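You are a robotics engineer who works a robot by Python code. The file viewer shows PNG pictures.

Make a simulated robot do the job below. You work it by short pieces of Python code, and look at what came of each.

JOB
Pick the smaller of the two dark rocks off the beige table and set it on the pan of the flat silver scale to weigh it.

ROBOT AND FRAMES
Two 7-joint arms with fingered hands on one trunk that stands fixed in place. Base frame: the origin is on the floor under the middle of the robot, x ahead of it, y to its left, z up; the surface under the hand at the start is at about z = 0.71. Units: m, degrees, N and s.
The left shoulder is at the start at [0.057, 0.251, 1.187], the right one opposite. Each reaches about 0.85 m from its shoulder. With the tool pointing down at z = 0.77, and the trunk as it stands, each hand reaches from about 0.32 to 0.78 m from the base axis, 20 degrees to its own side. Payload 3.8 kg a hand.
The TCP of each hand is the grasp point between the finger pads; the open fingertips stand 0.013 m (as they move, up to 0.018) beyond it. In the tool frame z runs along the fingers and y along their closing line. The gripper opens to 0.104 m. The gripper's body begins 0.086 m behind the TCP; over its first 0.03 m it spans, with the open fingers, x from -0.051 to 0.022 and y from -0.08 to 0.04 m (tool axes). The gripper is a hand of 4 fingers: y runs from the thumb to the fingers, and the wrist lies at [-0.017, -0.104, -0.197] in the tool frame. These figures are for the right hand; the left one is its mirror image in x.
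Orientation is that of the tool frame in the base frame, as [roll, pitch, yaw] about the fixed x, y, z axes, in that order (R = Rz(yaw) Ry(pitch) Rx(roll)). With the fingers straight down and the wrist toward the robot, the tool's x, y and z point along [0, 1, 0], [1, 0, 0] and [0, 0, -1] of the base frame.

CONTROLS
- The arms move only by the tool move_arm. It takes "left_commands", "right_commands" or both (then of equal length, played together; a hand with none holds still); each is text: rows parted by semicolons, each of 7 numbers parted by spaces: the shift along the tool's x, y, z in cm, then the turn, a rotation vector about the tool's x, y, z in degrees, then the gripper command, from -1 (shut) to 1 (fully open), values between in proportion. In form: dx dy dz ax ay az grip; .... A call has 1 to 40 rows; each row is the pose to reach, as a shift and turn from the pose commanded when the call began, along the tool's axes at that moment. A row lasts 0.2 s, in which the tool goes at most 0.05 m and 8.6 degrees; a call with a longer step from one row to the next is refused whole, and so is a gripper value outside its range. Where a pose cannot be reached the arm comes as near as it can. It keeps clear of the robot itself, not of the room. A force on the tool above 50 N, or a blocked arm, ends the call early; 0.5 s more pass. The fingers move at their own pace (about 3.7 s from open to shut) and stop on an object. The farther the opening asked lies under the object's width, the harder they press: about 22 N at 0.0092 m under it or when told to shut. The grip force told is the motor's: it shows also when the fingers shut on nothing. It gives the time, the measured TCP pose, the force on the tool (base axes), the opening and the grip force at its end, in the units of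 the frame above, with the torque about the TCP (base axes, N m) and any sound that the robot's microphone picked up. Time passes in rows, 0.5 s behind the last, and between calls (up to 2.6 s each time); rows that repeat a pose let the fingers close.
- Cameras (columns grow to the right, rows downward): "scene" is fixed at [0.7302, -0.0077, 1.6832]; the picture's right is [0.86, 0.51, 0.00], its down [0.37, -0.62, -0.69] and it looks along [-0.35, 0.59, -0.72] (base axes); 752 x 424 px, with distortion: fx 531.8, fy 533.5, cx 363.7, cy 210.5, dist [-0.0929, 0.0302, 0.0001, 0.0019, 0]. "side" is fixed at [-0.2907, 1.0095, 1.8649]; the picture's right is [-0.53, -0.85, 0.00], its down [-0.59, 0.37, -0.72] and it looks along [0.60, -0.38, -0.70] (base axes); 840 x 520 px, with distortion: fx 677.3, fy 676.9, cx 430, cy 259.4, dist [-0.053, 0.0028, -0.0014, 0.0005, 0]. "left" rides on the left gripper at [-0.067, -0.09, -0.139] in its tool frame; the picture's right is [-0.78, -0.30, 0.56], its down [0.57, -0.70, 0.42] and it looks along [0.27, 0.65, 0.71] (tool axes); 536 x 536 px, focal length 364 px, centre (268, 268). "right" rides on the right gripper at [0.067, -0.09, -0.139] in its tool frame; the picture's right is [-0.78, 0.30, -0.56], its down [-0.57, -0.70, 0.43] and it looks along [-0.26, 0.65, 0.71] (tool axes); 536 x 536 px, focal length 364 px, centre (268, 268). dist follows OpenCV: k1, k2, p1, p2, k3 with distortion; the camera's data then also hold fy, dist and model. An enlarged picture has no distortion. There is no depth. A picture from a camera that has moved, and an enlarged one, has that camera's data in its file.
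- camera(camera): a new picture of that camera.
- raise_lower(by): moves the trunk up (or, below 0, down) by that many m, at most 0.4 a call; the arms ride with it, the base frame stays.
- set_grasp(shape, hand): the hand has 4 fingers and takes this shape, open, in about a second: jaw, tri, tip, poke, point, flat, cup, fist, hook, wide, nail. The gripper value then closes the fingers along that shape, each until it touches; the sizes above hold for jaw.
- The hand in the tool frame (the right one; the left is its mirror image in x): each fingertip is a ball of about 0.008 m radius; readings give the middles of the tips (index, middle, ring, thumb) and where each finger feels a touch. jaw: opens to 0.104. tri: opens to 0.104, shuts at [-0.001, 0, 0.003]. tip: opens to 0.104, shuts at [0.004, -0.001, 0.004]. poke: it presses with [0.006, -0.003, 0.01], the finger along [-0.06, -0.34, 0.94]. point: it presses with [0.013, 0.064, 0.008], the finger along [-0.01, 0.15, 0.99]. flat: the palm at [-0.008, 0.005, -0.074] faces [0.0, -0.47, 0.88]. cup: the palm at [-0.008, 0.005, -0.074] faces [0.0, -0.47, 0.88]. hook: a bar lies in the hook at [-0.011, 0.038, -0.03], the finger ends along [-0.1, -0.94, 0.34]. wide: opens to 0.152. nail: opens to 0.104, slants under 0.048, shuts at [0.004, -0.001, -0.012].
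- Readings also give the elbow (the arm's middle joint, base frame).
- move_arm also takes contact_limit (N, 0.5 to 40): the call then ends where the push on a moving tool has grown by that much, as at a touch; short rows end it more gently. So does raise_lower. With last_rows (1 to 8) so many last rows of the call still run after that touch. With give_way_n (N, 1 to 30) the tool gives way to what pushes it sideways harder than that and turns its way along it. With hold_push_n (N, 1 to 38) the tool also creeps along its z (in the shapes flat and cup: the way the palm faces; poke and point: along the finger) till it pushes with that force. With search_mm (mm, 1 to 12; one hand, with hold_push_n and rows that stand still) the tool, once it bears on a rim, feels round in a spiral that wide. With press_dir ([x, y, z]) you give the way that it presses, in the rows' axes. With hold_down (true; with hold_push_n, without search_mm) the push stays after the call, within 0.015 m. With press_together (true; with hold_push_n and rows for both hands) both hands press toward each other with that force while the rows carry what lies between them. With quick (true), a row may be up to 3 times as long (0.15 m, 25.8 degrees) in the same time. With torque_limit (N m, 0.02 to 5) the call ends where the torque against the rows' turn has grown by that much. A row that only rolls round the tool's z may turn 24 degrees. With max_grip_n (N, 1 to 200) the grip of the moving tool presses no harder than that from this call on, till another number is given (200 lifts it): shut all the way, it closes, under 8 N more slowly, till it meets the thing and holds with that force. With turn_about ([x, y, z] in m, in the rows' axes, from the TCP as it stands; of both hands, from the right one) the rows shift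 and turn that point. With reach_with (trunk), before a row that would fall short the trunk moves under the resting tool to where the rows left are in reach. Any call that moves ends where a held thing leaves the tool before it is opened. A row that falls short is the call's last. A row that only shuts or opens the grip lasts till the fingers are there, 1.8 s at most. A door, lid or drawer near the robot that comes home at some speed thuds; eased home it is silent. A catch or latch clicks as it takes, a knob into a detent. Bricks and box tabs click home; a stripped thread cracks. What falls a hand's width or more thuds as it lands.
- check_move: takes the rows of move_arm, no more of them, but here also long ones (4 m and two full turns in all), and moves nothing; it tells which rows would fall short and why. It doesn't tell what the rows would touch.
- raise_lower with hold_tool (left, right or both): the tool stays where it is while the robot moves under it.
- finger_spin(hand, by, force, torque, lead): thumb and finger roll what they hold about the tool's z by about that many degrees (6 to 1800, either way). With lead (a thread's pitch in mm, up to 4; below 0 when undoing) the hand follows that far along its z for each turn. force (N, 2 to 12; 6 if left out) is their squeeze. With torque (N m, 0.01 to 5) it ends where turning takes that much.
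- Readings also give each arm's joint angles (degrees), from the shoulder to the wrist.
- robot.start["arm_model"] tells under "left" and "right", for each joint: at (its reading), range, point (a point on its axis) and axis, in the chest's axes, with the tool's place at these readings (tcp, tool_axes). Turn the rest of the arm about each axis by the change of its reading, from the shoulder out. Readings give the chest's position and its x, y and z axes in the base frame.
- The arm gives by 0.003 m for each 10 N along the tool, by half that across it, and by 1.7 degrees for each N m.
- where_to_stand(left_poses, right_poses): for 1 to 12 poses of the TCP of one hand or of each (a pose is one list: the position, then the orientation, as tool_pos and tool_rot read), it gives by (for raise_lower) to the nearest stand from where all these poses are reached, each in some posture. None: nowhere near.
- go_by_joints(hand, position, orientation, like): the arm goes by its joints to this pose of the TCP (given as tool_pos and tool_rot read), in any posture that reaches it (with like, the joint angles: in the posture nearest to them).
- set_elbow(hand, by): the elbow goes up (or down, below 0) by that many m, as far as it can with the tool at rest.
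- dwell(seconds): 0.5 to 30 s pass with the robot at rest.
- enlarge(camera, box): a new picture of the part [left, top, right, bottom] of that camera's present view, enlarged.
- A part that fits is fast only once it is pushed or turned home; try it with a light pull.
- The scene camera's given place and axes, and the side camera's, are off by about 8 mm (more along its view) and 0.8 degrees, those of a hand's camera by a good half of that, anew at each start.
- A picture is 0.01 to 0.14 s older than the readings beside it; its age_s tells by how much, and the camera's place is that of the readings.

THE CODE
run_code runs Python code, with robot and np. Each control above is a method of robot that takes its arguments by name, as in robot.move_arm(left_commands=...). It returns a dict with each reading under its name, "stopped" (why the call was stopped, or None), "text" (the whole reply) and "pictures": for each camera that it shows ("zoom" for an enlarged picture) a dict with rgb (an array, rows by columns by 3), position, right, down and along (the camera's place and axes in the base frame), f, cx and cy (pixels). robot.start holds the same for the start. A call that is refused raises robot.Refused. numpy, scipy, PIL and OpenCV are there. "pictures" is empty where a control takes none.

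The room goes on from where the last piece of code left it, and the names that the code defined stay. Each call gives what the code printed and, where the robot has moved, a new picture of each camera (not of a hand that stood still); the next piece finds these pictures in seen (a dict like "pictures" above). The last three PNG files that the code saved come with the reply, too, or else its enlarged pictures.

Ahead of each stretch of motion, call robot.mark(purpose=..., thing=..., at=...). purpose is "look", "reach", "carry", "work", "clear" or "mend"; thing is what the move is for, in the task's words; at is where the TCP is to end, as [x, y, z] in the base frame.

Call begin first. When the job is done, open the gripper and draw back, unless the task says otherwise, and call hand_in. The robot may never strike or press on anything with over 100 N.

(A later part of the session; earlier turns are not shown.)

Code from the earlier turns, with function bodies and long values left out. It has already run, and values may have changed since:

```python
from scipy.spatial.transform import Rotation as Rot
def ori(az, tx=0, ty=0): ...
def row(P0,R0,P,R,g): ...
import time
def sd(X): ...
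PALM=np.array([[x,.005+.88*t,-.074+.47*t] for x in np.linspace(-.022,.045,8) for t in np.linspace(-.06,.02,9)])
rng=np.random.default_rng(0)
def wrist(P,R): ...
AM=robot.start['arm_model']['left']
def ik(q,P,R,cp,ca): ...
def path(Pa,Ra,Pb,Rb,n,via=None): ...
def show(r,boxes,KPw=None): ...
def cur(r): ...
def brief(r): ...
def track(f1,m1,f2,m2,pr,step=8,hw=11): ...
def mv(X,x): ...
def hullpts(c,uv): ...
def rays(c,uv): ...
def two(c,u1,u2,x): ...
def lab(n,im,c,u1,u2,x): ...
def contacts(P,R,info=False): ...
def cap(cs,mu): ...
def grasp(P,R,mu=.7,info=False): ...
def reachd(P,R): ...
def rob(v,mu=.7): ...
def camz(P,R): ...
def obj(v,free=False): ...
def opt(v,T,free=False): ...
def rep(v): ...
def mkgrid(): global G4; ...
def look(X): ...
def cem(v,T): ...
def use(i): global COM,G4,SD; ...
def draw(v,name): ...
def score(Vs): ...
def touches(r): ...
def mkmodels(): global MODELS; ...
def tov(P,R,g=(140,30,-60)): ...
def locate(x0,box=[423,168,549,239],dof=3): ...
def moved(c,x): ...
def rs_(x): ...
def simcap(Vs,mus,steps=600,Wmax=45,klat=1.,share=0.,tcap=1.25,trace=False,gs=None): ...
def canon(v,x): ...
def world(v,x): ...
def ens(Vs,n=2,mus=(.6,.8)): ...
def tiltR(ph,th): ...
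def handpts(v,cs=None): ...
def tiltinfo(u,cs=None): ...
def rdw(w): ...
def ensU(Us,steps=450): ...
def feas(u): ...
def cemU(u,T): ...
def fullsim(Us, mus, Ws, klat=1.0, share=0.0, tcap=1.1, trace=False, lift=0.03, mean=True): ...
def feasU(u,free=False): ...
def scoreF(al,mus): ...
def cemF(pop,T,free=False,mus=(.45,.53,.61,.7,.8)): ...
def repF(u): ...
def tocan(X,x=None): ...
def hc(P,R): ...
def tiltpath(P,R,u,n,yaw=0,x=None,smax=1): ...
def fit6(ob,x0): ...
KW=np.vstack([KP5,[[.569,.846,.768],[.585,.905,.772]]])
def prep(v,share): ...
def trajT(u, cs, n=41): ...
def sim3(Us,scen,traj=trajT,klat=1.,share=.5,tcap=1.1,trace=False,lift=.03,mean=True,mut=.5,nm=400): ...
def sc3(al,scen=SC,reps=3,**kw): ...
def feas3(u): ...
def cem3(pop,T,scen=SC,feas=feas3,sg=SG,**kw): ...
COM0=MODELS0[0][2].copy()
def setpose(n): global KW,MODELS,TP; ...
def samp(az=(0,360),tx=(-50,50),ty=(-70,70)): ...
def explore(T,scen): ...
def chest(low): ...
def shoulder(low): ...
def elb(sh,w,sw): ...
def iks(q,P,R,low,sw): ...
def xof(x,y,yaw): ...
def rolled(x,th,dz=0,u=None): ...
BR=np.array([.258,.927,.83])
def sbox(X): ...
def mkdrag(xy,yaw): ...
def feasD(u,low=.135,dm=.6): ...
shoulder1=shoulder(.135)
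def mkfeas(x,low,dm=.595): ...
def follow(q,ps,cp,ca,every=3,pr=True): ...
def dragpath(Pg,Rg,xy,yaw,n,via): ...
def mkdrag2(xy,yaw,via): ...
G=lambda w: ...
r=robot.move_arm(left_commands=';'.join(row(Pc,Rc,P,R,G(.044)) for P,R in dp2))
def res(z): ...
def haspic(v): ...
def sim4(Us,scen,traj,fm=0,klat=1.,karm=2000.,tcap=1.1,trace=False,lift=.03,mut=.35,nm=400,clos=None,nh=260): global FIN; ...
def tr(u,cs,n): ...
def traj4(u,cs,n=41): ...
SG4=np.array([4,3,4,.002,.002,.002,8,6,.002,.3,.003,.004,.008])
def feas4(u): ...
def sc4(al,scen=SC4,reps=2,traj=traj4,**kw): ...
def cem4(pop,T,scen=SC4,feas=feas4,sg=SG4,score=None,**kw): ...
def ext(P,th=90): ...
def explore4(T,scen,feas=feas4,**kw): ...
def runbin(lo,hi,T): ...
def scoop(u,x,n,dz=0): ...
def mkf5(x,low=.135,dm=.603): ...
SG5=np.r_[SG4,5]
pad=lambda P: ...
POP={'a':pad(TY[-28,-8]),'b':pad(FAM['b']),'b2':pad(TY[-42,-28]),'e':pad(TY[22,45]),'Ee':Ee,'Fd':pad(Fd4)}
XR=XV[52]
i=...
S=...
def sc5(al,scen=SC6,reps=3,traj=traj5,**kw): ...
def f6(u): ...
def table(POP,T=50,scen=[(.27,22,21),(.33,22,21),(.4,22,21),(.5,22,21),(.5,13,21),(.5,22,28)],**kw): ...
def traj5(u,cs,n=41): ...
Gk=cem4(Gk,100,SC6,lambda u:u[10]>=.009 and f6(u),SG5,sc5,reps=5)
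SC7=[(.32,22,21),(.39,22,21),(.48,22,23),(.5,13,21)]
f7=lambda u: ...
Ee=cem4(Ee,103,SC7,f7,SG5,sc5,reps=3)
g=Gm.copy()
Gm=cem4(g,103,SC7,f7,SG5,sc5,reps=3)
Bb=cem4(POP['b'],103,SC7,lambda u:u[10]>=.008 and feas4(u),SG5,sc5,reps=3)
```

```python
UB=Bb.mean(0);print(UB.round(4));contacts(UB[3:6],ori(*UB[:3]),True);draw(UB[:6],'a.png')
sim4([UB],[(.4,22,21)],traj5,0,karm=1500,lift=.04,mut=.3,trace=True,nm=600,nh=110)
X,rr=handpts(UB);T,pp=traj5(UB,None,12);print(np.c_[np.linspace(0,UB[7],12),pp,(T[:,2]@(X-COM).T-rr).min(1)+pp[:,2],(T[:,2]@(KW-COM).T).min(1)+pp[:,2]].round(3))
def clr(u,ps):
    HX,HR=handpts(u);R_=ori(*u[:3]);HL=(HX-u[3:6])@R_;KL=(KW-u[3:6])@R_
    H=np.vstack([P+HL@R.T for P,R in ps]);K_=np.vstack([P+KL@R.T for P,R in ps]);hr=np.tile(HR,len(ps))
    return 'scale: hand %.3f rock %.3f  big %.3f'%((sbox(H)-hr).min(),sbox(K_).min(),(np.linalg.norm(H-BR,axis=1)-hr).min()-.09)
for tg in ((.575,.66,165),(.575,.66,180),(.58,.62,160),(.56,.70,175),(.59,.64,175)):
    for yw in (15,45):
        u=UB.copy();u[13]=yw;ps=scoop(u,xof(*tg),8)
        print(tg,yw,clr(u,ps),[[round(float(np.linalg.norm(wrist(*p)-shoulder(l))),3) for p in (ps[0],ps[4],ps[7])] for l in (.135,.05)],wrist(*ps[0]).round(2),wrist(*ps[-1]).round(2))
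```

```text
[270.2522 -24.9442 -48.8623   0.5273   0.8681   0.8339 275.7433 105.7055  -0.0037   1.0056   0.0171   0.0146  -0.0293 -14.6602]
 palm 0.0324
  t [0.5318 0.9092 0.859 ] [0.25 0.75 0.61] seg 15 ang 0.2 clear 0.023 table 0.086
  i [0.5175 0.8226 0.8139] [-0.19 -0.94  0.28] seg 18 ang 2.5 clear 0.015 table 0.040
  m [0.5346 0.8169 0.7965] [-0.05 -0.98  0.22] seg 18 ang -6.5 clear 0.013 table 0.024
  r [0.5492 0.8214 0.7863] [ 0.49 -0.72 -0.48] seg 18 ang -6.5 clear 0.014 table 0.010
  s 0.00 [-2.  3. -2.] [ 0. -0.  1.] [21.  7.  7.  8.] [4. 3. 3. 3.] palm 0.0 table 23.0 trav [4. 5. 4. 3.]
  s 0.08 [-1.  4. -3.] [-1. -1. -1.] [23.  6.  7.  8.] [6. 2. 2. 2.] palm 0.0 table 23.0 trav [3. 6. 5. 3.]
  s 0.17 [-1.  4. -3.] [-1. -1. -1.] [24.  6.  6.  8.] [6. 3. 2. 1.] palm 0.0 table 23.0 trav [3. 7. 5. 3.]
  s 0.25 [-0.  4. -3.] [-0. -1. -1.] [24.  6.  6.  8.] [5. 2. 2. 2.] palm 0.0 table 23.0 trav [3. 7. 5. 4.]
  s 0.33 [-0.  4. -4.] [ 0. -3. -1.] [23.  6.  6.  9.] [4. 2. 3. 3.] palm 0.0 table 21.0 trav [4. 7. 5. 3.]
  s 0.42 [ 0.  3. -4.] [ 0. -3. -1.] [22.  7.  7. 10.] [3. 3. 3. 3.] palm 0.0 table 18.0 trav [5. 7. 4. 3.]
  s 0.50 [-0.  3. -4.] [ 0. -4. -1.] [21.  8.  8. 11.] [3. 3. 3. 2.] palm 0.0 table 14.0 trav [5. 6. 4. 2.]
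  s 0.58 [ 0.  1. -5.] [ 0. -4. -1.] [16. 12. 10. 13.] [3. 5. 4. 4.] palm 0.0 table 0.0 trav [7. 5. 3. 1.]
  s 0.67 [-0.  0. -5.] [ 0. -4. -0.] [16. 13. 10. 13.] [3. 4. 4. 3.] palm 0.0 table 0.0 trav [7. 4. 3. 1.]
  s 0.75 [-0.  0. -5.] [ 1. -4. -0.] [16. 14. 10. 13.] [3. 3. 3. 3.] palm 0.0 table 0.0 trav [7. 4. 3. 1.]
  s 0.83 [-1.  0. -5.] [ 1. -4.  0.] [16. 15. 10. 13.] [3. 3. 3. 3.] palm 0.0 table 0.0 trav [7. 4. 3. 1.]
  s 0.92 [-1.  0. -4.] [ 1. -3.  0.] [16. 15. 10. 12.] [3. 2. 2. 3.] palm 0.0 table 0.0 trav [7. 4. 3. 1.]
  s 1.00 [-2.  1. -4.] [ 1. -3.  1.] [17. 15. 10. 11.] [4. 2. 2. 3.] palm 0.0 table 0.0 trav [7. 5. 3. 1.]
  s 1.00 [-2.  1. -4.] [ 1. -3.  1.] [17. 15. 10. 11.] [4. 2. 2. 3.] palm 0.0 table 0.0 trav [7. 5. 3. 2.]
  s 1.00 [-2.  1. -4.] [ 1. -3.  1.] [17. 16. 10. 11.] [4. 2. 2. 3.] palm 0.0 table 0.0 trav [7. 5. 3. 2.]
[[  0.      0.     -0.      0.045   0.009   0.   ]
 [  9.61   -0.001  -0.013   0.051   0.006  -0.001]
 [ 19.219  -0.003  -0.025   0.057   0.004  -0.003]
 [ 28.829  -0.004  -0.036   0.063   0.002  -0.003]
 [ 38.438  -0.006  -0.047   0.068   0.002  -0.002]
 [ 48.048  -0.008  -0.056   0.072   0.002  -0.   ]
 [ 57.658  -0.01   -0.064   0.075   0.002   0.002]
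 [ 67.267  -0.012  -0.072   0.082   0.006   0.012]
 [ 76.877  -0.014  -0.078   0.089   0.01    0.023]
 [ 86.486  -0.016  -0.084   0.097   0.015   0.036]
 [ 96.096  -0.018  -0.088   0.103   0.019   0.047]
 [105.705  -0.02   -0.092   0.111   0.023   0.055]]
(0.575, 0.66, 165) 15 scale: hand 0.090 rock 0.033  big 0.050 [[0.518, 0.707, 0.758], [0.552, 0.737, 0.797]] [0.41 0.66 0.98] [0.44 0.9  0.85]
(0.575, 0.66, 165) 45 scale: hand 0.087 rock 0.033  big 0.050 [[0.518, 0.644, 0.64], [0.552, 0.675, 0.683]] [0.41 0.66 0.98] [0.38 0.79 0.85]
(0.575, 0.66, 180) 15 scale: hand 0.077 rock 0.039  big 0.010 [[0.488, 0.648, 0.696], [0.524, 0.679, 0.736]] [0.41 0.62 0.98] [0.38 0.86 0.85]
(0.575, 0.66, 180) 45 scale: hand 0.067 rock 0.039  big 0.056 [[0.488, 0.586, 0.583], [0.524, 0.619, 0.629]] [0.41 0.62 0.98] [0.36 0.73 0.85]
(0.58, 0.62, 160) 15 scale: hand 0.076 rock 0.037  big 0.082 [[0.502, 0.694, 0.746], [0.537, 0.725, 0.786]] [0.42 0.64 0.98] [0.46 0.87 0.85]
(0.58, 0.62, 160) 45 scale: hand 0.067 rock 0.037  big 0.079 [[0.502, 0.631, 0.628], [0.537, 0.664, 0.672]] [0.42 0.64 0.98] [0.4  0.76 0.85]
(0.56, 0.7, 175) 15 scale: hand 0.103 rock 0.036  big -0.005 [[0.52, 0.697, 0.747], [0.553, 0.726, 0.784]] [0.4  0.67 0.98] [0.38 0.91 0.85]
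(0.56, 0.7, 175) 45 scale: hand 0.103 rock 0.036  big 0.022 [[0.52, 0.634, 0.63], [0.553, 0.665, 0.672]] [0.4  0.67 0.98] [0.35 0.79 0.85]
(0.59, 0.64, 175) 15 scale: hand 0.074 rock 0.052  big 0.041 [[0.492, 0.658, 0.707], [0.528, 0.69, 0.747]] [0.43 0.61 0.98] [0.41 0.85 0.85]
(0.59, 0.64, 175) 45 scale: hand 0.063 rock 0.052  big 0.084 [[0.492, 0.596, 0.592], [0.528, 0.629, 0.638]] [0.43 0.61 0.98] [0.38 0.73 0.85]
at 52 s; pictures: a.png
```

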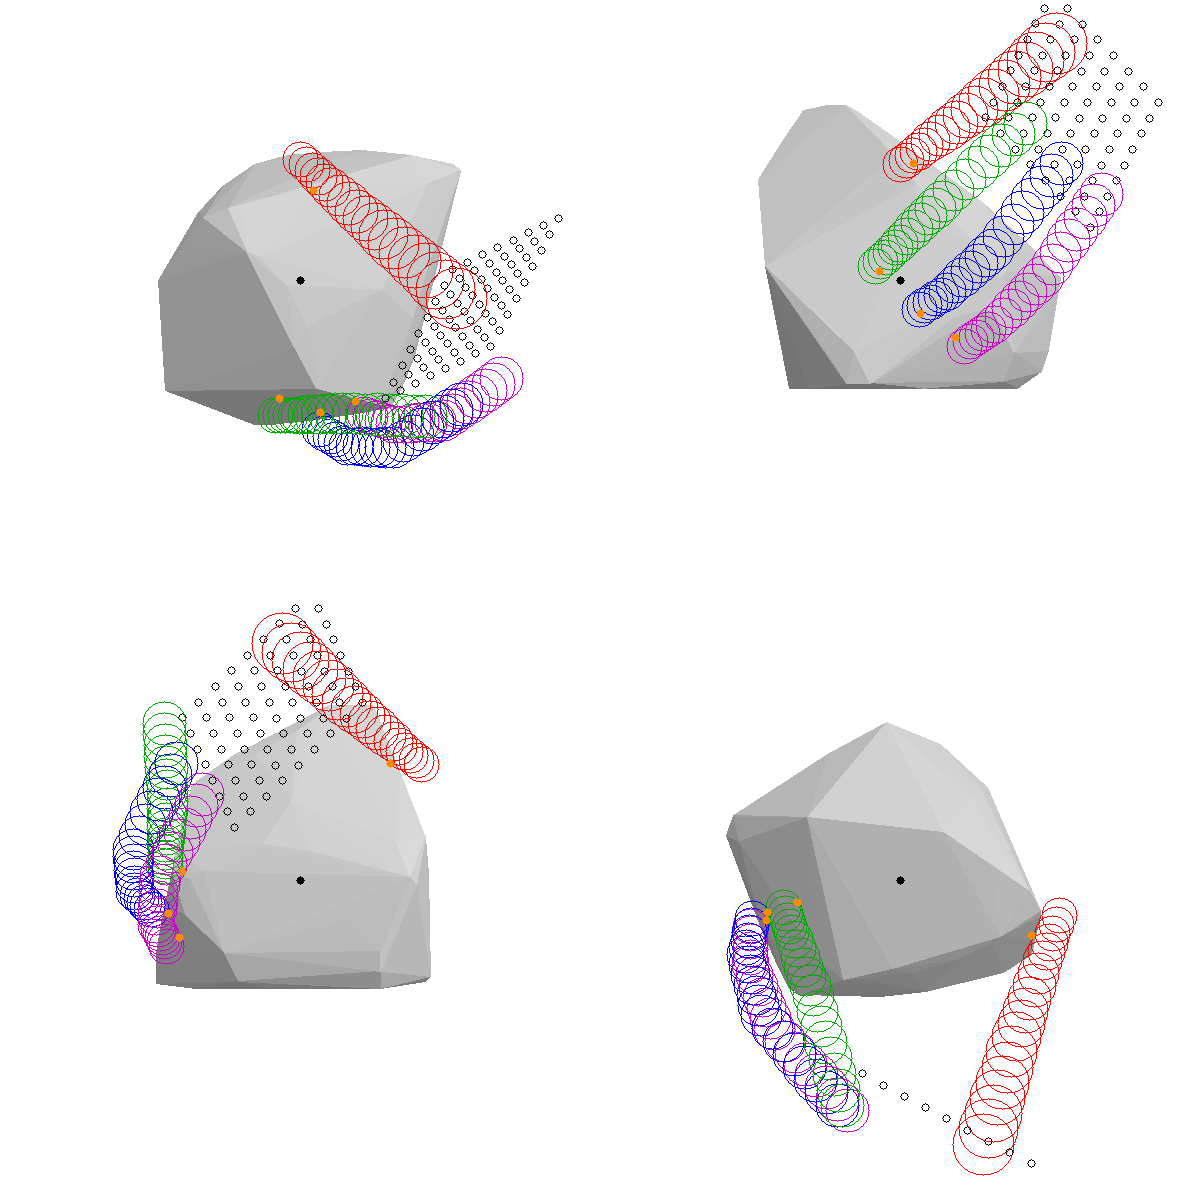

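```python
TG=(.572,.655,176);VIA=(.565,.69);XT=xof(*TG)
def trT(u,cs,n):
    s=np.linspace(0,1,n);d=Rot.from_rotvec(XR[3:]).as_matrix().T@(mv(COM0,XT)-mv(COM0,XR))
    return Rot.from_rotvec(np.outer(s*(XT[5]-XR[5]),[0,0,1])).as_matrix(),np.c_[s*d[0],s*d[1],COM[2]-.765+0*s]
def fT(u):
    for x,dm in ((XR,.6),(XT,.598)):
        v=world(u[:6],x)
        if np.linalg.norm(wrist(v[3:],ori(*v[:3]))-shoulder1)>dm: return False
    cs=contacts(u[3:6],ori(*u[:3]))
    if cs is None or len(cs)<3 or min(q[7] for q in cs)<.006 or min(q[8] for q in cs)<.008: return False
    X,rr=handpts(u,cs);return (X[:,2]-rr).min()>.775 and sd(u[3:6]+PALM@ori(*u[:3]).T).min()>.006
def scT(al,scen,reps=3):
    O=[]
    for i,k,fm,mt in zip(rng.permutation(5)[:reps],rng.permutation([.6,1,1.6]),rng.permutation([0,0,1]),rng.permutation([.3,.35,.45])):
        use(i);e=rng.normal(size=6)*[1,1,1,.0015,.0015,.0015];d=sim4([u+e for u in al],scen,trT,fm,klat=k,mut=mt,karm=1500,lift=0,clos=.012,nh=20,nm=500)
        d[FIN['ok']]+=np.degrees(Rot.from_matrix(FIN['Rr']).magnitude()).reshape(-1,len(scen));O.append(np.clip(1-d/40,0,1))
    use(0);return np.mean(O,0)
t=time.time();b=[]
while time.time()-t<35 and len(b)<900:
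    v=samp(tx=(-65,45),ty=(-80,80))
    if v is None: continue
    v[3:]-=.004*ori(*v[:3])[:,2]
    if fT(v): b.append(v)
b=np.array(b);S=np.vstack([scT(b[i:i+150],[(.38,22,21)],1) for i in range(0,len(b),150)])[:,0];i=np.argsort(-S);print(len(b));print(np.c_[b[i[:25]],S[i[:25]]].round(3));BT=b[i]
PT=cem4(BT[:20],45,[(.28,22,21),(.36,22,21),(.5,13,21)],fT,SG4[:6],scT,reps=2);print(PT.round(3))
```

```text
Traceback (most recent call last):
  File "code121", line 24, in <module>
    b=np.array(b);S=np.vstack([scT(b[i:i+150],[(.38,22,21)],1) for i in range(0,len(b),150)])[:,0];i=np.argsort(-S);print(len(b));print(np.c_[b[i[:25]],S[i[:25]]].round(3));BT=b[i]
                    ~~~~~~~~~^^^^^^^^^^^^^^^^^^^^^^^^^^^^^^^^^^^^^^^^^^^^^^^^^^^^^^^^^^^^^^^^
ValueError: need at least one array to concatenate
at 52 s; pictures: none, as the robot has not moved
```

```python
TG=(.575,.61,167);XT=xof(*TG)
t=time.time();b=[]
while time.time()-t<35 and len(b)<900:
    o_=[rng.uniform(0,360),rng.uniform(-75,45),rng.uniform(-80,80)];w=wrist(np.zeros(3),ori(*o_))
    if not(110<np.degrees(np.arctan2(w[1],w[0]))<140 and np.hypot(*w[:2])>.12): continue
    v=samp(*[(a,a) for a in o_])
    if v is None: continue
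    v[3:]-=.004*ori(*v[:3])[:,2]
    if fT(v): b.append(v)
b=np.array(b);S=np.vstack([scT(b[i:i+150],[(.38,22,21)],1) for i in range(0,len(b),150)])[:,0];i=np.argsort(-S);print(len(b));print(np.c_[b[i[:30]],S[i[:30]]].round(3));BT=b[i];ST=S[i]
for lo in range(0,360,30):
    k=(BT[:,0]>=lo)&(BT[:,0]<lo+30)
    if k.any(): print(lo,k.sum(),BT[k][0].round(3),ST[k][:3].round(2))
```

```text
900
[[335.124  20.56  -29.032   0.515   0.872   0.819   0.922]
 [ 11.409  -8.873 -30.549   0.533   0.868   0.836   0.874]
 [339.461  25.141 -24.804   0.536   0.885   0.814   0.873]
 [321.529  10.664 -10.553   0.507   0.865   0.82    0.85 ]
 [346.032   4.855 -37.176   0.507   0.861   0.828   0.847]
 [343.293  24.893 -38.133   0.512   0.874   0.822   0.844]
 [334.439  25.609 -19.118   0.54    0.875   0.821   0.827]
 [341.733  22.205 -28.567   0.537   0.873   0.821   0.827]
 [335.813   8.115 -22.869   0.515   0.873   0.823   0.824]
 [349.942  14.939 -43.246   0.51    0.867   0.825   0.824]
 [343.941  21.017 -30.416   0.522   0.881   0.815   0.819]
 [357.119  -3.5   -31.757   0.518   0.869   0.836   0.799]
 [333.478  30.08  -27.691   0.526   0.87    0.825   0.791]
 [331.353  34.346 -25.471   0.518   0.875   0.826   0.784]
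 [  5.772 -11.848 -28.507   0.518   0.867   0.851   0.78 ]
 [358.574  20.295 -50.462   0.541   0.878   0.82    0.78 ]
 [330.024  15.628 -18.998   0.51    0.881   0.818   0.779]
 [350.495  13.445 -37.284   0.516   0.873   0.818   0.772]
 [335.605  24.13  -30.657   0.52    0.86    0.826   0.768]
 [336.931   2.373 -13.692   0.518   0.858   0.835   0.765]
 [284.013   4.82   27.055   0.529   0.885   0.825   0.764]
 [337.302  10.492 -18.461   0.522   0.867   0.842   0.762]
 [337.244  26.791 -33.498   0.522   0.861   0.827   0.76 ]
 [325.875  13.893 -14.923   0.508   0.88    0.819   0.759]
 [ 11.055 -11.511 -28.151   0.523   0.878   0.844   0.759]
 [323.325  28.316 -13.523   0.52    0.882   0.824   0.758]
 [324.576  25.113 -14.98    0.522   0.867   0.823   0.758]
 [345.98    5.732 -23.039   0.52    0.869   0.838   0.752]
 [327.531  11.876 -13.428   0.516   0.868   0.832   0.751]
 [331.799   9.502 -18.48    0.508   0.866   0.823   0.749]]
0 180 [ 11.409  -8.873 -30.549   0.533   0.868   0.836] [0.87 0.78 0.76]
30 27 [ 31.43  -22.847 -39.944   0.538   0.884   0.839] [0.41 0.05 0.  ]
60 3 [ 83.536 -60.333 -24.032   0.519   0.921   0.852] [0. 0. 0.]
90 2 [100.883 -58.601 -15.268   0.501   0.909   0.848] [0. 0.]
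150 1 [153.194 -60.51   15.667   0.503   0.923   0.847] [0.]
180 3 [200.428 -46.395  45.533   0.501   0.919   0.84 ] [0. 0. 0.]
210 36 [233.082 -26.742  47.862   0.524   0.875   0.829] [0.7  0.13 0.  ]
240 202 [267.933  19.059  42.412   0.522   0.873   0.826] [0.72 0.71 0.61]
270 138 [284.013   4.82   27.055   0.529   0.885   0.825] [0.76 0.72 0.71]
300 159 [321.529  10.664 -10.553   0.507   0.865   0.82 ] [0.85 0.76 0.76]
330 149 [335.124  20.56  -29.032   0.515   0.872   0.819] [0.92 0.87 0.85]
at 52 s; pictures: none, as the robot has not moved
```

```python
PT=cem4(BT[:14],80,[(.28,22,21),(.38,22,21),(.5,13,21)],fT,SG4[:6],scT,reps=3);print(PT.round(3))
UT=PT[0];contacts(UT[3:6],ori(*UT[:3]),True);draw(UT,'a.png')
v=world(UT,XR);Pg,Rg=v[3:],ori(*v[:3]);P0,R0=cur(r);print(np.degrees(Rot.from_matrix(R0.T@Rg).magnitude()))
Pp=Pg-.02*Rg[:,2];pa=path(P0,R0,Pp,Rg,12,via=(P0+Pp)/2+[0,0,.015]);print(np.min([hc(*p) for p in pa],0))
dp=dragpath(Pg,Rg,TG[:2],TG[2],18,(.57,.68))
follow(r['left_joint angles'],pa+dp,np.array(r['chest position']),np.array(r['chest axes']),2);
```

```text
[342.228    6.5369 -30.7208   0.5063   0.8655   0.8221] [0.66 0.87 0.92]
[[345.599   7.318 -35.224   0.507   0.863   0.824]
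 [339.141   7.948 -24.312   0.507   0.868   0.818]
 [337.926   7.39  -25.24    0.506   0.868   0.819]
 [344.236   4.121 -38.38    0.504   0.864   0.828]
 [339.689   7.428 -26.02    0.507   0.868   0.818]
 [346.777   5.016 -35.148   0.505   0.862   0.826]]
 palm 0.0098
  t [0.4833 0.8964 0.8737] [-0.84  0.54 -0.06] seg 5 ang 4.8 clear 0.008 table 0.042
  i [0.5583 0.84   0.8316] [ 0.6  -0.39  0.7 ] seg 18 ang -2.0 clear 0.015 table 0.064
  m [0.5721 0.8562 0.8249] [ 0.82 -0.28  0.49] seg 18 ang -8.8 clear 0.011 table 0.056
  r [0.5797 0.8811 0.8214] [ 0.96 -0.23  0.17] seg 16 ang -9.5 clear 0.009 table 0.045
68.61713653287775
[0.026 0.02  0.017 0.015 0.015 0.058]
   0 [0.582 0.751 0.857] [ 38.  53.  -1.  79. -11. -74.  93.] [0.212 0.506 0.886] ball 0.038 d 0.516 err 0.000
   2 [0.577 0.749 0.858] [ 29.  57.   6.  83.   2. -67.  87.] [0.18  0.522 0.895] ball 0.006 d 0.504 err 0.000
   4 [0.57  0.747 0.857] [ 19.  63.  14.  83.  20. -56.  76.] [0.147 0.539 0.913] ball -0.021 d 0.503 err 0.000
   6 [0.563 0.744 0.854] [ 10.  68.  20.  78.  46. -45.  57.] [0.126 0.552 0.938] ball -0.024 d 0.519 err 0.000
   8 [0.556 0.742 0.848] [ 11.  72.  18.  68.  76. -41.  28.] [0.127 0.558 0.957] ball -0.011 d 0.548 err 0.000
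   10 [0.551 0.74  0.843] [ 24.  71.  12.  55.  92. -50.   4.] [0.151 0.555 0.956] ball 0.003 d 0.577 err 0.000
   12 [0.559 0.727 0.824] [ 23.  69.  10.  57.  92. -47.   7.] [0.151 0.553 0.948] ball -0.002 d 0.573 err 0.000
   14 [0.564 0.714 0.824] [  6.  74.  13.  71.  78. -36.  37.] [0.122 0.561 0.964] ball -0.009 d 0.539 err 0.000
   16 [0.571 0.698 0.824] [  1.  75.  14.  83.  48. -40.  77.] [0.115 0.562 0.969] ball -0.008 d 0.503 err 0.000
   18 [0.578 0.681 0.824] [ 13.  71.   4.  91.  27. -58. 100.] [0.133 0.554 0.945] ball -0.015 d 0.477 err 0.000
   20 [0.584 0.665 0.824] [ 29.  63.  -7.  93.  14. -78. 111.] [0.173 0.535 0.915] ball 0.002 d 0.471 err 0.000
   22 [0.589 0.65  0.824] [ 42.  54. -15.  88.   2. -95. 118.] [0.223 0.506 0.894] ball 0.049 d 0.485 err 0.000
   24 [0.593 0.637 0.824] [  52.   46.  -20.   80.   -7. -106.  124.] [0.272 0.473 0.889] ball 0.105 d 0.514 err 0.000
   26 [0.595 0.626 0.824] [  60.   39.  -23.   68.  -13. -113.  130.] [0.311 0.443 0.897] ball 0.151 d 0.546 err 0.000
   28 [0.596 0.617 0.824] [  66.   31.  -18.   56.  -24. -115.  133.] [0.344 0.409 0.905] ball 0.188 d 0.574 err 0.005
   29 [0.596 0.614 0.824] [  68.   28.  -14.   51.  -30. -115.  133.] [0.356 0.393 0.91 ] ball 0.202 d 0.584 err 0.003
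at 52 s; pictures: a.png
```

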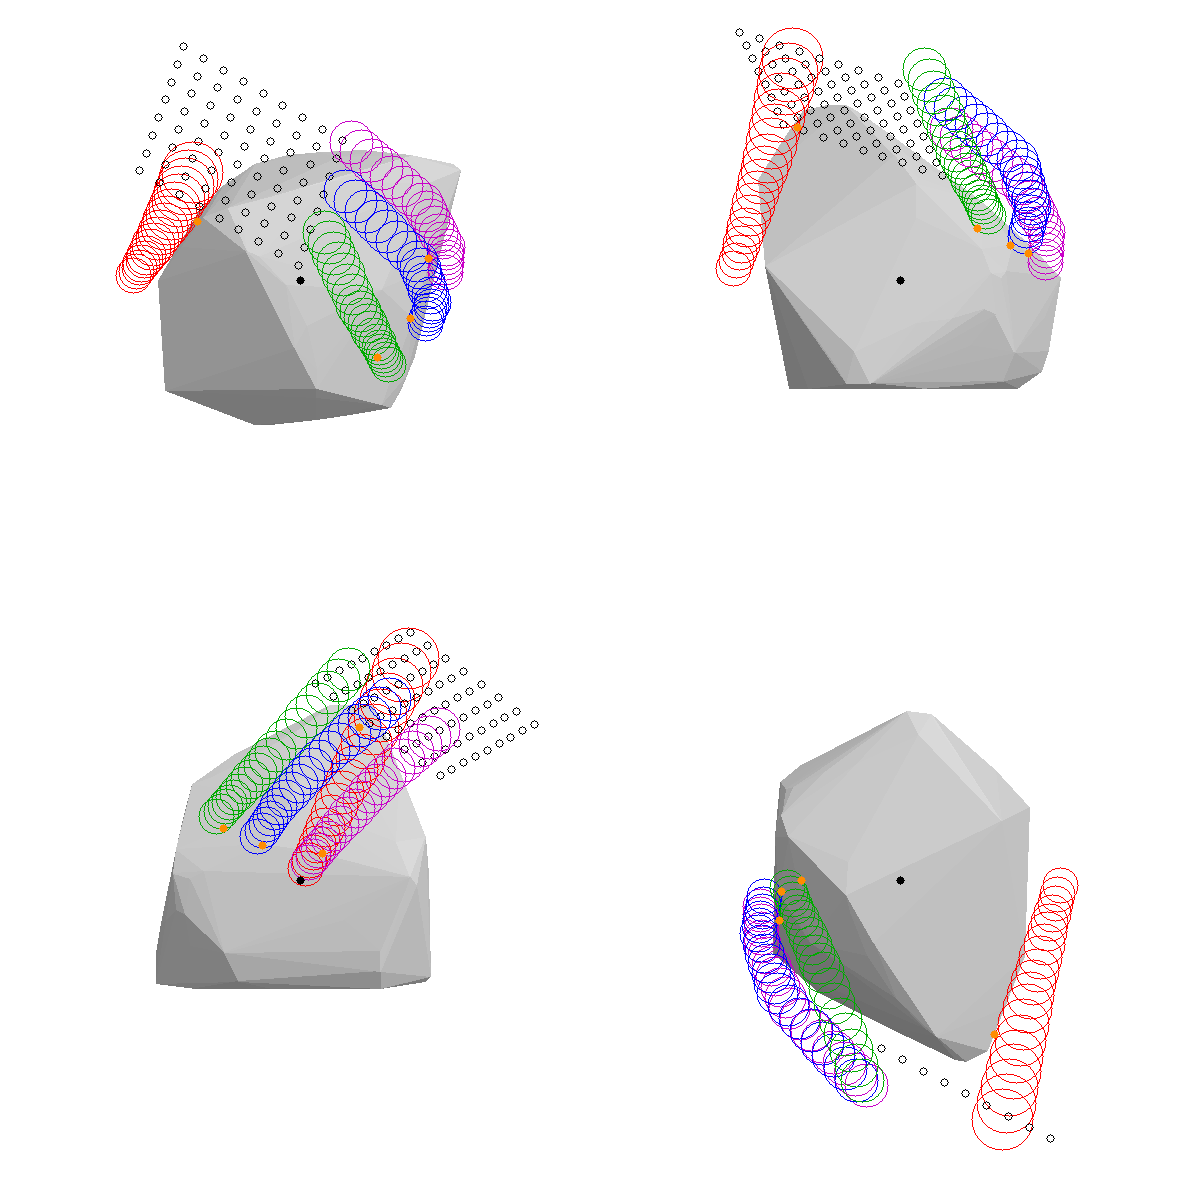

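```python
TG=(.575,.61,143);XT=xof(*TG)
def fT2(u):
    w=wrist(u[3:6]-COM,ori(*u[:3]));return 128<np.degrees(np.arctan2(w[1],w[0]))%360<155 and fT(u)
t=time.time();b=[]
while time.time()-t<20 and len(b)<600:
    o_=[rng.uniform(280,400),rng.uniform(-30,45),rng.uniform(-60,50)];w=wrist(np.zeros(3),ori(*o_))
    if not(122<np.degrees(np.arctan2(w[1],w[0]))<158 and np.hypot(*w[:2])>.08): continue
    v=samp(*[(a,a) for a in o_])
    if v is None: continue
    v[3:]-=.004*ori(*v[:3])[:,2]
    if fT2(v): b.append(v)
b=np.array(b);S=np.vstack([scT(b[i:i+150],[(.35,22,21)],1) for i in range(0,len(b),150)])[:,0];i=np.argsort(-S);print(np.c_[b[i[:8]],S[i[:8]]].round(3))
PT=cem4(np.vstack([b[i[:20]],PT]),75,[(.28,22,21),(.38,22,21),(.5,13,21)],fT2,SG4[:6],scT,reps=3);print(PT.round(3))
```

```text
[[358.75   27.918 -53.303   0.534   0.863   0.824   0.934]
 [321.598   5.706  11.697   0.515   0.886   0.824   0.88 ]
 [367.011  -3.897 -39.414   0.524   0.876   0.84    0.873]
 [342.678  12.831 -19.727   0.51    0.857   0.823   0.871]
 [346.504   5.322 -24.539   0.508   0.855   0.823   0.864]
 [327.472   5.914  -8.486   0.517   0.877   0.83    0.864]
 [348.573  20.783 -35.524   0.518   0.858   0.83    0.863]
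 [338.627  20.09  -22.044   0.516   0.861   0.825   0.839]]
[345.6093   6.1229 -25.6523   0.5071   0.8656   0.82  ] [0.79 0.9  0.93]
[[347.603   5.608 -25.322   0.507   0.864   0.819]
 [347.066   4.724 -25.934   0.506   0.865   0.821]
 [345.74    6.045 -24.152   0.507   0.866   0.819]
 [345.219   6.541 -25.331   0.507   0.867   0.819]
 [344.002   6.462 -27.649   0.508   0.866   0.821]
 [344.026   7.357 -25.525   0.508   0.866   0.821]]
at 52 s; pictures: none, as the robot has not moved
```

```python
UT=PT.mean(0);contacts(UT[3:6],ori(*UT[:3]),True);draw(UT,'a.png')
v=world(UT,XR);Pg,Rg=v[3:],ori(*v[:3]);P0,R0=cur(r)
Pp=Pg-.02*Rg[:,2];pa=path(P0,R0,Pp,Rg,12,via=(P0+Pp)/2+[0,0,.015]);dp=dragpath(Pg,Rg,TG[:2],TG[2],16,(.57,.68))
def summ(n,o): print('  %-6s'%n,'min',o[:,:7].min(0).round(),'max',o[:,:7].max(0).round(),'elbow z %.3f ball %.3f err %.3f'%(o[:,9].min(),o[:,10].min(),o[:,11].max()),o[-1,7:10].round(2));return o[-1,:7]
def yawabout(p,c,a,c2=None):
    Y=Rot.from_euler('z',a,degrees=True).as_matrix();return ((c if c2 is None else c2)+Y@(p[0]-c),Y@p[1])
for sw in (75,90,105):
  cp,ca=chest(.135);q,e,_,_=iks(np.array(r['left_joint angles']),P0,R0,.135,sw);print('swivel',sw,e)
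  q=summ('in',follow(q,pa,cp,ca,pr=False));qT=summ('turn',follow(q,dp,cp,ca,pr=False))
  for low in (.135,.04):
    print(' low',low);q=qT
    for l in np.linspace(.135,low,4): cp,ca=chest(l);q=ik(q,dp[-1][0]+[0,0,.135-l],dp[-1][1],cp,ca)[0]
    xb=xof(.575,.61,138);pb=scoop(UB,xb,2)[0];Ph=dp[-1][0]+[0,0,.135-low]
    q=summ('regrip',follow(q,path(Ph,dp[-1][1],*pb,14,via=pb[0]+[0,0,.06]),cp,ca,pr=False))
    ya=[scoop(UB,xof(.575,.61,y),2)[0] for y in np.linspace(138,175,6)];u=UB.copy();u[13]=50;sp=scoop(u,xof(.575,.61,175),16)
    q=summ('scoop',follow(q,ya+sp,cp,ca,pr=False))
    u[13]=20;sd_=scoop(u,xof(.41,.54,225),16,.018)[::-1]
    q=summ('carry',follow(q,path(*sp[-1],*sd_[0],8),cp,ca,pr=False));q=summ('down',follow(q,sd_,cp,ca,pr=False))
print(clr(u,sp),wrist(*sp[-1]),wrist(*sd_[0]),wrist(*sd_[-1]))
```

```text
palm 0.0084
  t [0.4827 0.8949 0.8784] [-0.94  0.29  0.17] seg 4 ang 1.0 clear 0.007 table 0.040
  i [0.5618 0.8428 0.8294] [ 0.69 -0.38  0.62] seg 17 ang -5.8 clear 0.012 table 0.059
  m [0.5733 0.8593 0.8238] [ 0.94 -0.26  0.23] seg 18 ang -10.2 clear 0.009 table 0.053
  r [0.5803 0.8832 0.8198] [ 0.97 -0.2   0.14] seg 17 ang -10.2 clear 0.008 table 0.046
swivel 75 [0.209  0.54   0.9573]
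  in     min [ 37.  70. -36.  56.   6. -75.   3.] max [ 50.  91. -31.  83. 109. -27. 113.] elbow z 0.965 ball 0.039 err 0.000 [0.15 0.57 1.02]
  turn   min [  39.   49.  -40.   61.   11. -115.   14.] max [ 66.  89. -34.  91. 104. -30. 131.] elbow z 0.934 ball 0.041 err 0.000 [0.3  0.48 0.93]
 low 0.135
  regrip min [  24.   51.  -39.   68.   14. -113.   48.] max [ 64.  85. -10.  93. 100. -51. 130.] elbow z 0.936 ball 0.022 err 0.000 [0.16 0.56 0.98]
  scoop  min [-66.  63. -31.  59.  98. -57.  48.] max [ 30. 142.  54.  96. 164.  16. 129.] elbow z 0.908 ball -0.048 err 0.272 [0.11 0.54 0.91]
  carry  min [-49.  26.  20.  77. 160. -20. 101.] max [ -6.  61.  52. 127. 164.   3. 104.] elbow z 0.900 ball -0.077 err 0.000 [-0.14  0.41  0.9 ]
  down   min [ -66.  -18.   52.  127.  133.    3. -104.] max [ 66.  39.  85. 144. 164. 115. 102.] elbow z 0.808 ball -0.041 err 0.371 [0.3  0.17 0.81]
 low 0.04
  regrip min [  31.   46.  -42.   50.   12. -109.   36.] max [ 65.  71. -18.  84.  94. -48. 129.] elbow z 1.021 ball 0.070 err 0.000 [0.18 0.53 1.02]
  scoop  min [ 20.  43. -23.  42.  49. -55.  36.] max [ 37.  73.  19.  83. 129. -36. 125.] elbow z 0.936 ball 0.031 err 0.000 [0.16 0.48 0.94]
  carry  min [-35.  19.  22.  54. 127. -37. 107.] max [ 15.  42.  41. 113. 130.  -7. 117.] elbow z 0.901 ball -0.044 err 0.000 [-0.11  0.37  0.91]
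  down   min [-66. -14.  37. 113. 127.  -7. -77.] max [ 26.  65.  58. 141. 164.  92. 122.] elbow z 0.845 ball -0.037 err 0.253 [0.17 0.19 0.84]
swivel 90 [0.2118 0.5495 1.0002]
  in     min [ 69.  75. -68.  56.  14. -74.   1.] max [ 71.  91. -66.  83. 118. -27. 122.] elbow z 1.005 ball 0.063 err 0.000 [0.15 0.57 1.04]
  turn   min [  69.   55.  -71.   61.   31. -110.   12.] max [ 80.  89. -67.  91. 111. -29. 143.] elbow z 0.983 ball 0.063 err 0.000 [0.3  0.5  0.98]
 low 0.135
  regrip min [  65.   58.  -66.   68.   32. -109.   43.] max [ 80.  89. -59.  93. 119. -44. 141.] elbow z 0.987 ball 0.062 err 0.000 [0.16 0.57 1.03]
  scoop  min [ -2.  63. -67.  65.  61. -46.  43.] max [ 65.  92.  12.  96. 164. -25. 132.] elbow z 0.908 ball -0.048 err 0.018 [0.11 0.54 0.91]
  carry  min [-49.  26.  20.  77. 160. -20. 101.] max [ -6.  61.  52. 127. 164.   3. 104.] elbow z 0.900 ball -0.077 err 0.000 [-0.14  0.41  0.9 ]
  down   min [ -66.  -18.   52.  127.  133.    3. -104.] max [ 66.  39.  85. 144. 164. 115. 102.] elbow z 0.808 ball -0.041 err 0.371 [0.3  0.17 0.81]
 low 0.04
  regrip min [  52.   52.  -69.   50.   31. -105.   32.] max [ 78.  79. -55.  84. 120. -37. 139.] elbow z 1.065 ball 0.106 err 0.000 [0.18 0.54 1.06]
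  scoop  min [ 23.  52. -71.  42.  52. -44.  32.] max [ 57.  81.  -5.  83. 164. -25. 138.] elbow z 0.962 ball 0.027 err 0.000 [0.15 0.5  0.96]
  carry  min [-37.  22.   3.  54. 162. -31.  84.] max [ 12.  52.  39. 113. 164.  -5.  91.] elbow z 0.923 ball -0.050 err 0.000 [-0.12  0.39  0.92]
  down   min [-66. -14.  39. 113. 143.  -5. -77.] max [ 26.  65.  58. 141. 164.  92.  88.] elbow z 0.845 ball -0.037 err 0.253 [0.17 0.19 0.84]
swivel 105 [0.2218 0.55   1.043 ]
  in     min [ 103.   75. -108.   56.   21.  -71.   -2.] max [ 108.   91. -106.   83.  125.  -27.  131.] elbow z 1.044 ball 0.065 err 0.000 [0.15 0.57 1.05]
  turn   min [ 105.   56. -111.   61.   40. -100.   10.] max [ 110.   89. -108.   91.  117.  -27.  154.] elbow z 1.045 ball 0.067 err 0.000 [0.31 0.5  1.05]
 low 0.135
  regrip min [ 104.   59. -107.   68.   52.  -99.   40.] max [ 112.   89. -102.   93.  127.  -42.  153.] elbow z 1.046 ball 0.073 err 0.000 [0.16 0.57 1.05]
  scoop  min [  -2.   63. -111.   64.   60.  -43.   40.] max [108.  92.  12.  96. 164. -25. 131.] elbow z 0.908 ball -0.048 err 0.099 [0.11 0.54 0.91]
  carry  min [-49.  26.  20.  77. 160. -20. 101.] max [ -6.  61.  52. 127. 164.   3. 104.] elbow z 0.900 ball -0.077 err 0.000 [-0.14  0.41  0.9 ]
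  down   min [ -66.  -18.   52.  127.  133.    3. -104.] max [ 66.  39.  85. 144. 164. 115. 102.] elbow z 0.808 ball -0.041 err 0.371 [0.3  0.17 0.81]
 low 0.04
  regrip min [  75.   52. -108.   50.   52.  -95.   23.] max [101.  79. -94.  84. 144. -29. 150.] elbow z 1.097 ball 0.139 err 0.000 [0.19 0.55 1.1 ]
  scoop  min [  23.   52. -125.   42.   51.  -39.   23.] max [101.  80.  -5.  83. 164. -17. 148.] elbow z 0.962 ball 0.027 err 0.000 [0.15 0.5  0.96]
  carry  min [-37.  22.   3.  54. 162. -31.  84.] max [ 12.  52.  39. 113. 164.  -5.  91.] elbow z 0.923 ball -0.050 err 0.000 [-0.12  0.39  0.92]
  down   min [-66. -14.  39. 113. 143.  -5. -77.] max [ 26.  65.  58. 141. 164.  92.  88.] elbow z 0.845 ball -0.037 err 0.253 [0.17 0.19 0.84]
scale: hand 0.031 rock 0.037  big 0.090 [0.3648 0.6828 0.8539] [0.1413 0.5219 0.8719] [0.3263 0.397  1.0016]
at 52 s; pictures: a.png
```

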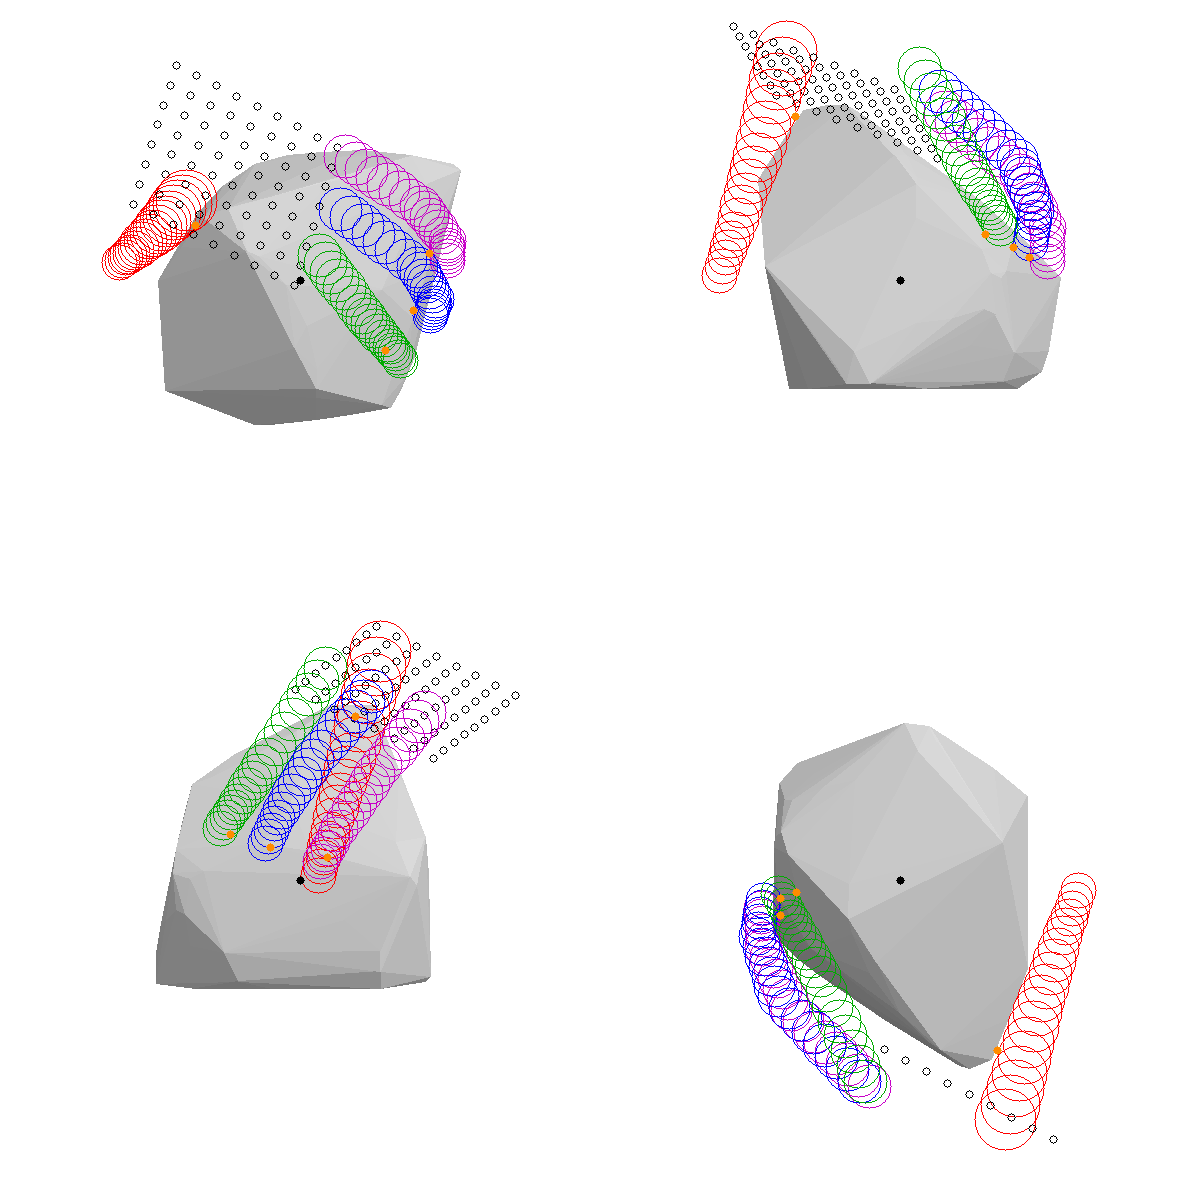

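```python
LOJ,HIJ=np.array(AM['range']).T
def marg(o): return min((o[:,:7]-LOJ).min(),(HIJ-o[:,:7]).min())
low=.03;cp,ca=chest(low);u=UB.copy();u[13]=55;sp=scoop(u,xof(.575,.61,180),16);res_=[]
for sw in (0,15,30,45):
    q1=iks(np.array([15,42,20,54,127,-37,117.]),*sp[-1],low,sw)[0]
    for cy in (265,275,285,300,320):
        for fy in (200,220,240,260,280):
            u[13]=cy-fy;sd_=scoop(u,xof(.41,.545,fy),16,.018)[::-1];o_=follow(q1,path(*sp[-1],*sd_[0],8)+sd_,cp,ca,pr=False)
            res_.append((sw,cy,fy,marg(o_),o_[:,10].min(),o_[:,9].min(),np.abs(np.diff(o_[:,:7],axis=0)).max(),*o_[-1,:7]))
res_=np.array(res_);k=(res_[:,3]>3)&(res_[:,4]>.015);print(res_[k].round(2))
```

```text
[[   0.    265.    200.     12.23    0.02    0.83    9.73  -16.26   34.85   27.29  127.7    11.6   -82.95  135.51]
 [   0.    265.    220.     10.19    0.04    0.83   10.52   -3.14   27.18   18.79  126.46   -7.1  -100.07  144.64]
 [   0.    265.    240.      6.18    0.04    0.83   11.42   11.3    12.11   18.3   119.67  -31.66 -108.24  143.39]
 [   0.    275.    200.      4.95    0.04    0.83   12.11  -10.91   26.42   30.12  127.69    8.48  -84.74  125.35]
 [  15.    265.    200.      4.2     0.02    0.83   21.13  -22.5    44.65   24.96  127.7    14.71  -80.28  146.99]]
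at 52 s; pictures: none, as the robot has not moved
```

```python
res_=[]
for low in (.03,-.04,-.11):
  cp,ca=chest(low)
  for sw in (0,15,30,45):
    for cy in (260,270,280,295,315,335):
        for fy in (190,210,230,250,270):
            if abs(cy-fy)>90: continue
            u[13]=cy-fy;sd_=scoop(u,xof(.41,.545,fy),12,.018)[::-1];q1=iks(np.array([-10,20,30,100,110,(cy-280)*.9,125.]),*sd_[0],low,sw)[0]
            if marg(q1[None])<8: continue
            o_=follow(q1,sd_,cp,ca,pr=False)
            res_.append((low,sw,cy,fy,marg(o_),o_[:,10].min(),o_[:,9].min(),*q1[3:],*o_[-1,3:7]))
res_=np.array(res_);k=(res_[:,4]>10)&(res_[:,5]>.025);print(res_[k].round(2))
```

```text
[[ -0.04   0.   270.   210.    12.63   0.05   0.9   99.2   53.03  -4.64 152.28 115.92  -9.02 -79.21 131.2 ]
 [ -0.11   0.   295.   270.    11.62   0.17   0.97  86.87  82.01  50.19 131.68  70.84 136.3  100.01   3.49]
 [ -0.11   0.   315.   250.    10.61   0.15   0.97  68.48  88.3   71.56 130.64  86.05 151.41  96.43  -4.48]
 [ -0.11   0.   315.   270.    12.82   0.2    0.97  73.08  89.69  75.81 129.8   70.84 141.16 102.18   6.01]
 [ -0.11   0.   335.   250.    11.57   0.15   0.98  41.    94.03  91.05 139.22  86.05 151.76  96.58  -4.19]
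 [ -0.11   0.   335.   270.    11.67   0.19   0.98  49.75  95.24  94.59 136.32  70.84 144.   103.33   7.55]
 [ -0.11  15.   270.   190.    12.86   0.05   0.98  74.8   57.57  17.61 159.15 100.76   6.9  -54.65 121.46]
 [ -0.11  30.   270.   210.    12.57   0.05   0.98  79.94  74.23  24.15 151.86 101.4  -19.67 -61.58 115.31]]
at 52 s; pictures: none, as the robot has not moved
```

```python
def full(u,x,yw,th,n,dz=0):
    # same roll as u, cut off at th, with a yaw of yw on the way
    w=u.copy();w[13]=0;ps=scoop(w,x,106,dz);cl=(COM-u[3:6])@ori(*u[:3]);out=[]
    for s in np.linspace(0,1,n):
        p=ps[int(round(s*th/u[7]*105))];out.append(yawabout(p,p[0]+p[1]@cl,yw*s))
    return out
res_=[]
for low in (.03,-.05):
  cp,ca=chest(low)
  for sw in (0,15,30):
    for cy in (240,250,260,270,280):
        for fy in (190,210,230,250):
            sd_=full(UB,xof(.41,.545,fy),cy-fy,80,12,.018)[::-1];q1=iks(np.array([-10,20,30,100,60,-20,135.]),*sd_[0],low,sw)[0]
            if marg(q1[None])<8: continue
            o_=follow(q1,sd_,cp,ca,pr=False)
            res_.append((low,sw,cy,fy,marg(o_),o_[:,10].min(),o_[:,9].min(),*q1[3:],*o_[-1,3:7]))
res_=np.array(res_);k=(res_[:,4]>8)&(res_[:,5]>.02);print(res_[k].round(2))
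def trcut(u,cs,n):
    w=u.copy();w[7]=UB[7];T,pp=traj5(w,cs,n);i=np.round(np.linspace(0,u[7]/UB[7],n)*(n-1)).astype(int);return T[i],pp[i]
al=[np.r_[UB[:7],th,UB[8:13],yw] for th in (60,70,80,90,105) for yw in (0,60)];t=time.time();O_=[]
while time.time()-t<60: O_.append(sc5(al,[(.27,22,21),(.33,22,21),(.4,22,21),(.5,13,21)],reps=5,traj=trcut))
for a,s_ in zip(al,np.mean(O_,0)): print(a[7],a[13],s_.round(2))
```

```text
[[   0.03    0.    250.    190.     17.92    0.02    0.83  117.93   35.74  -57.33  152.6   126.08   19.63  -76.68  119.54]
 [   0.03    0.    250.    210.     16.18    0.03    0.83  120.91   39.62  -59.88  148.82  127.82   -1.17  -92.1   133.11]
 [   0.03    0.    250.    230.     11.59    0.02    0.83  124.7    42.65  -61.92  145.76  123.69  -23.28 -103.41  138.25]
 [   0.03    0.    250.    250.      8.74    0.03    0.84  128.89   44.69  -62.89  143.46  114.6   -47.68 -105.13  140.46]
 [   0.03    0.    260.    230.      9.62    0.06    0.83  127.99   26.33  -52.05  161.69  123.69  -19.52 -105.38  143.44]
 [  -0.05    0.    250.    190.     19.89    0.04    0.91  102.74   39.86  -42.34  144.31  112.94   11.33  -64.78  116.87]
 [  -0.05    0.    250.    210.     16.91    0.03    0.91  106.     43.66  -45.02  139.96  114.01  -11.27  -76.67  127.36]
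 [  -0.05    0.    250.    230.     12.95    0.02    0.91  109.91   46.46  -47.    136.63  109.44  -34.61  -82.27  133.67]
 [  -0.05    0.    260.    210.      9.53    0.07    0.91  108.55   23.48  -35.09  162.47  114.01   -7.65  -78.34  137.58]
 [  -0.05    0.    260.    230.     11.23    0.06    0.91  112.55   27.45  -35.67  158.07  109.44  -30.27  -86.48  140.3 ]
 [  -0.05   15.    250.    190.     12.46    0.03    0.92  102.74   36.75  -34.79  159.54  112.95   12.75  -61.68  133.  ]
 [  -0.05   15.    250.    210.     17.86    0.03    0.92  106.     41.54  -36.6   153.88  114.01   -6.32  -78.77  141.18]
 [  -0.05   15.    250.    230.     19.12    0.02    0.92  109.91   44.73  -37.9   149.76  109.44  -27.16  -88.97  144.86]
 [  -0.05   15.    250.    250.     12.84    0.03    0.92  114.04   46.22  -38.12  147.29   99.92  -49.56  -90.99  149.88]]
60.0 0.0 [0.25 0.61 0.85 0.8 ]
60.0 60.0 [0.17 0.45 0.81 0.71]
70.0 0.0 [0.52 0.86 0.9  0.91]
70.0 60.0 [0.31 0.65 0.86 0.85]
80.0 0.0 [0.64 0.88 0.91 0.92]
80.0 60.0 [0.34 0.71 0.89 0.87]
90.0 0.0 [0.67 0.88 0.92 0.92]
90.0 60.0 [0.38 0.75 0.91 0.9 ]
105.0 0.0 [0.69 0.88 0.93 0.9 ]
105.0 60.0 [0.41 0.81 0.91 0.89]
at 52 s; pictures: none, as the robot has not moved
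```

```python
P0,R0=cur(r);v=world(UT,XR);Pg,Rg=v[3:],ori(*v[:3])
robot.mark(purpose='mend',thing='the smaller dark rock',at=Pg.round(3).tolist())
r=robot.move_arm(left_commands=';'.join(row(P0,R0,P0+[0,.002*k,.004*k],R0,1) for k in (1,2)));print(r['left_tool_pos'],r['left_width'],r['left_wrist_force'],r['left_elbow'],r['stopped'])
r=robot.set_elbow(hand='left',by=.975-r['left_elbow'][2]);brief(r)
o=show(r,{'scene':[390,200,570,325],'side':[240,250,430,385],'left':[0,0,536,536]},mv(KW,XR))
```

```text
[0.5856, 0.7534, 0.854] 0.1281 [0.0, -0.5, 0.2] [0.2255, 0.502, 0.8836] None
clock: 54.5
left_tool_pos: [0.5864, 0.7534, 0.8556]
left_tool_rot: [151.6, 28.1, 179.1]
left_wrist_force: [0.3, -0.7, 0.0]
left_moment: [-0.03, -0.01, 0.0]
left_width: 0.151
left_finger_force: 0.1
left_shape: wide
left_fingertips: [[-0.0156, 0.083, -0.0135], [0.0117, 0.0838, -0.013], [0.0374, 0.0841, -0.0169], [0.0005, -0.0837, -0.013]]
left_joint angles: [57.8, 70.2, -45.2, 77.4, 7.6, -78.8, 117.6]
left_elbow: [0.2075, 0.5462, 0.9771]
trunk travel left (down, up): [-0.204, 0.552]
chest position: [0.0866, 0.0022, 1.0537]
chest axes: [[0.9749, -0.0004, -0.2227], [0.0, 1.0, -0.0017], [0.2227, 0.0017, 0.9749]]
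stopped None
at 55 s; pictures: scene, left, side, v_scene.png, v_side.png, v_left.png
```

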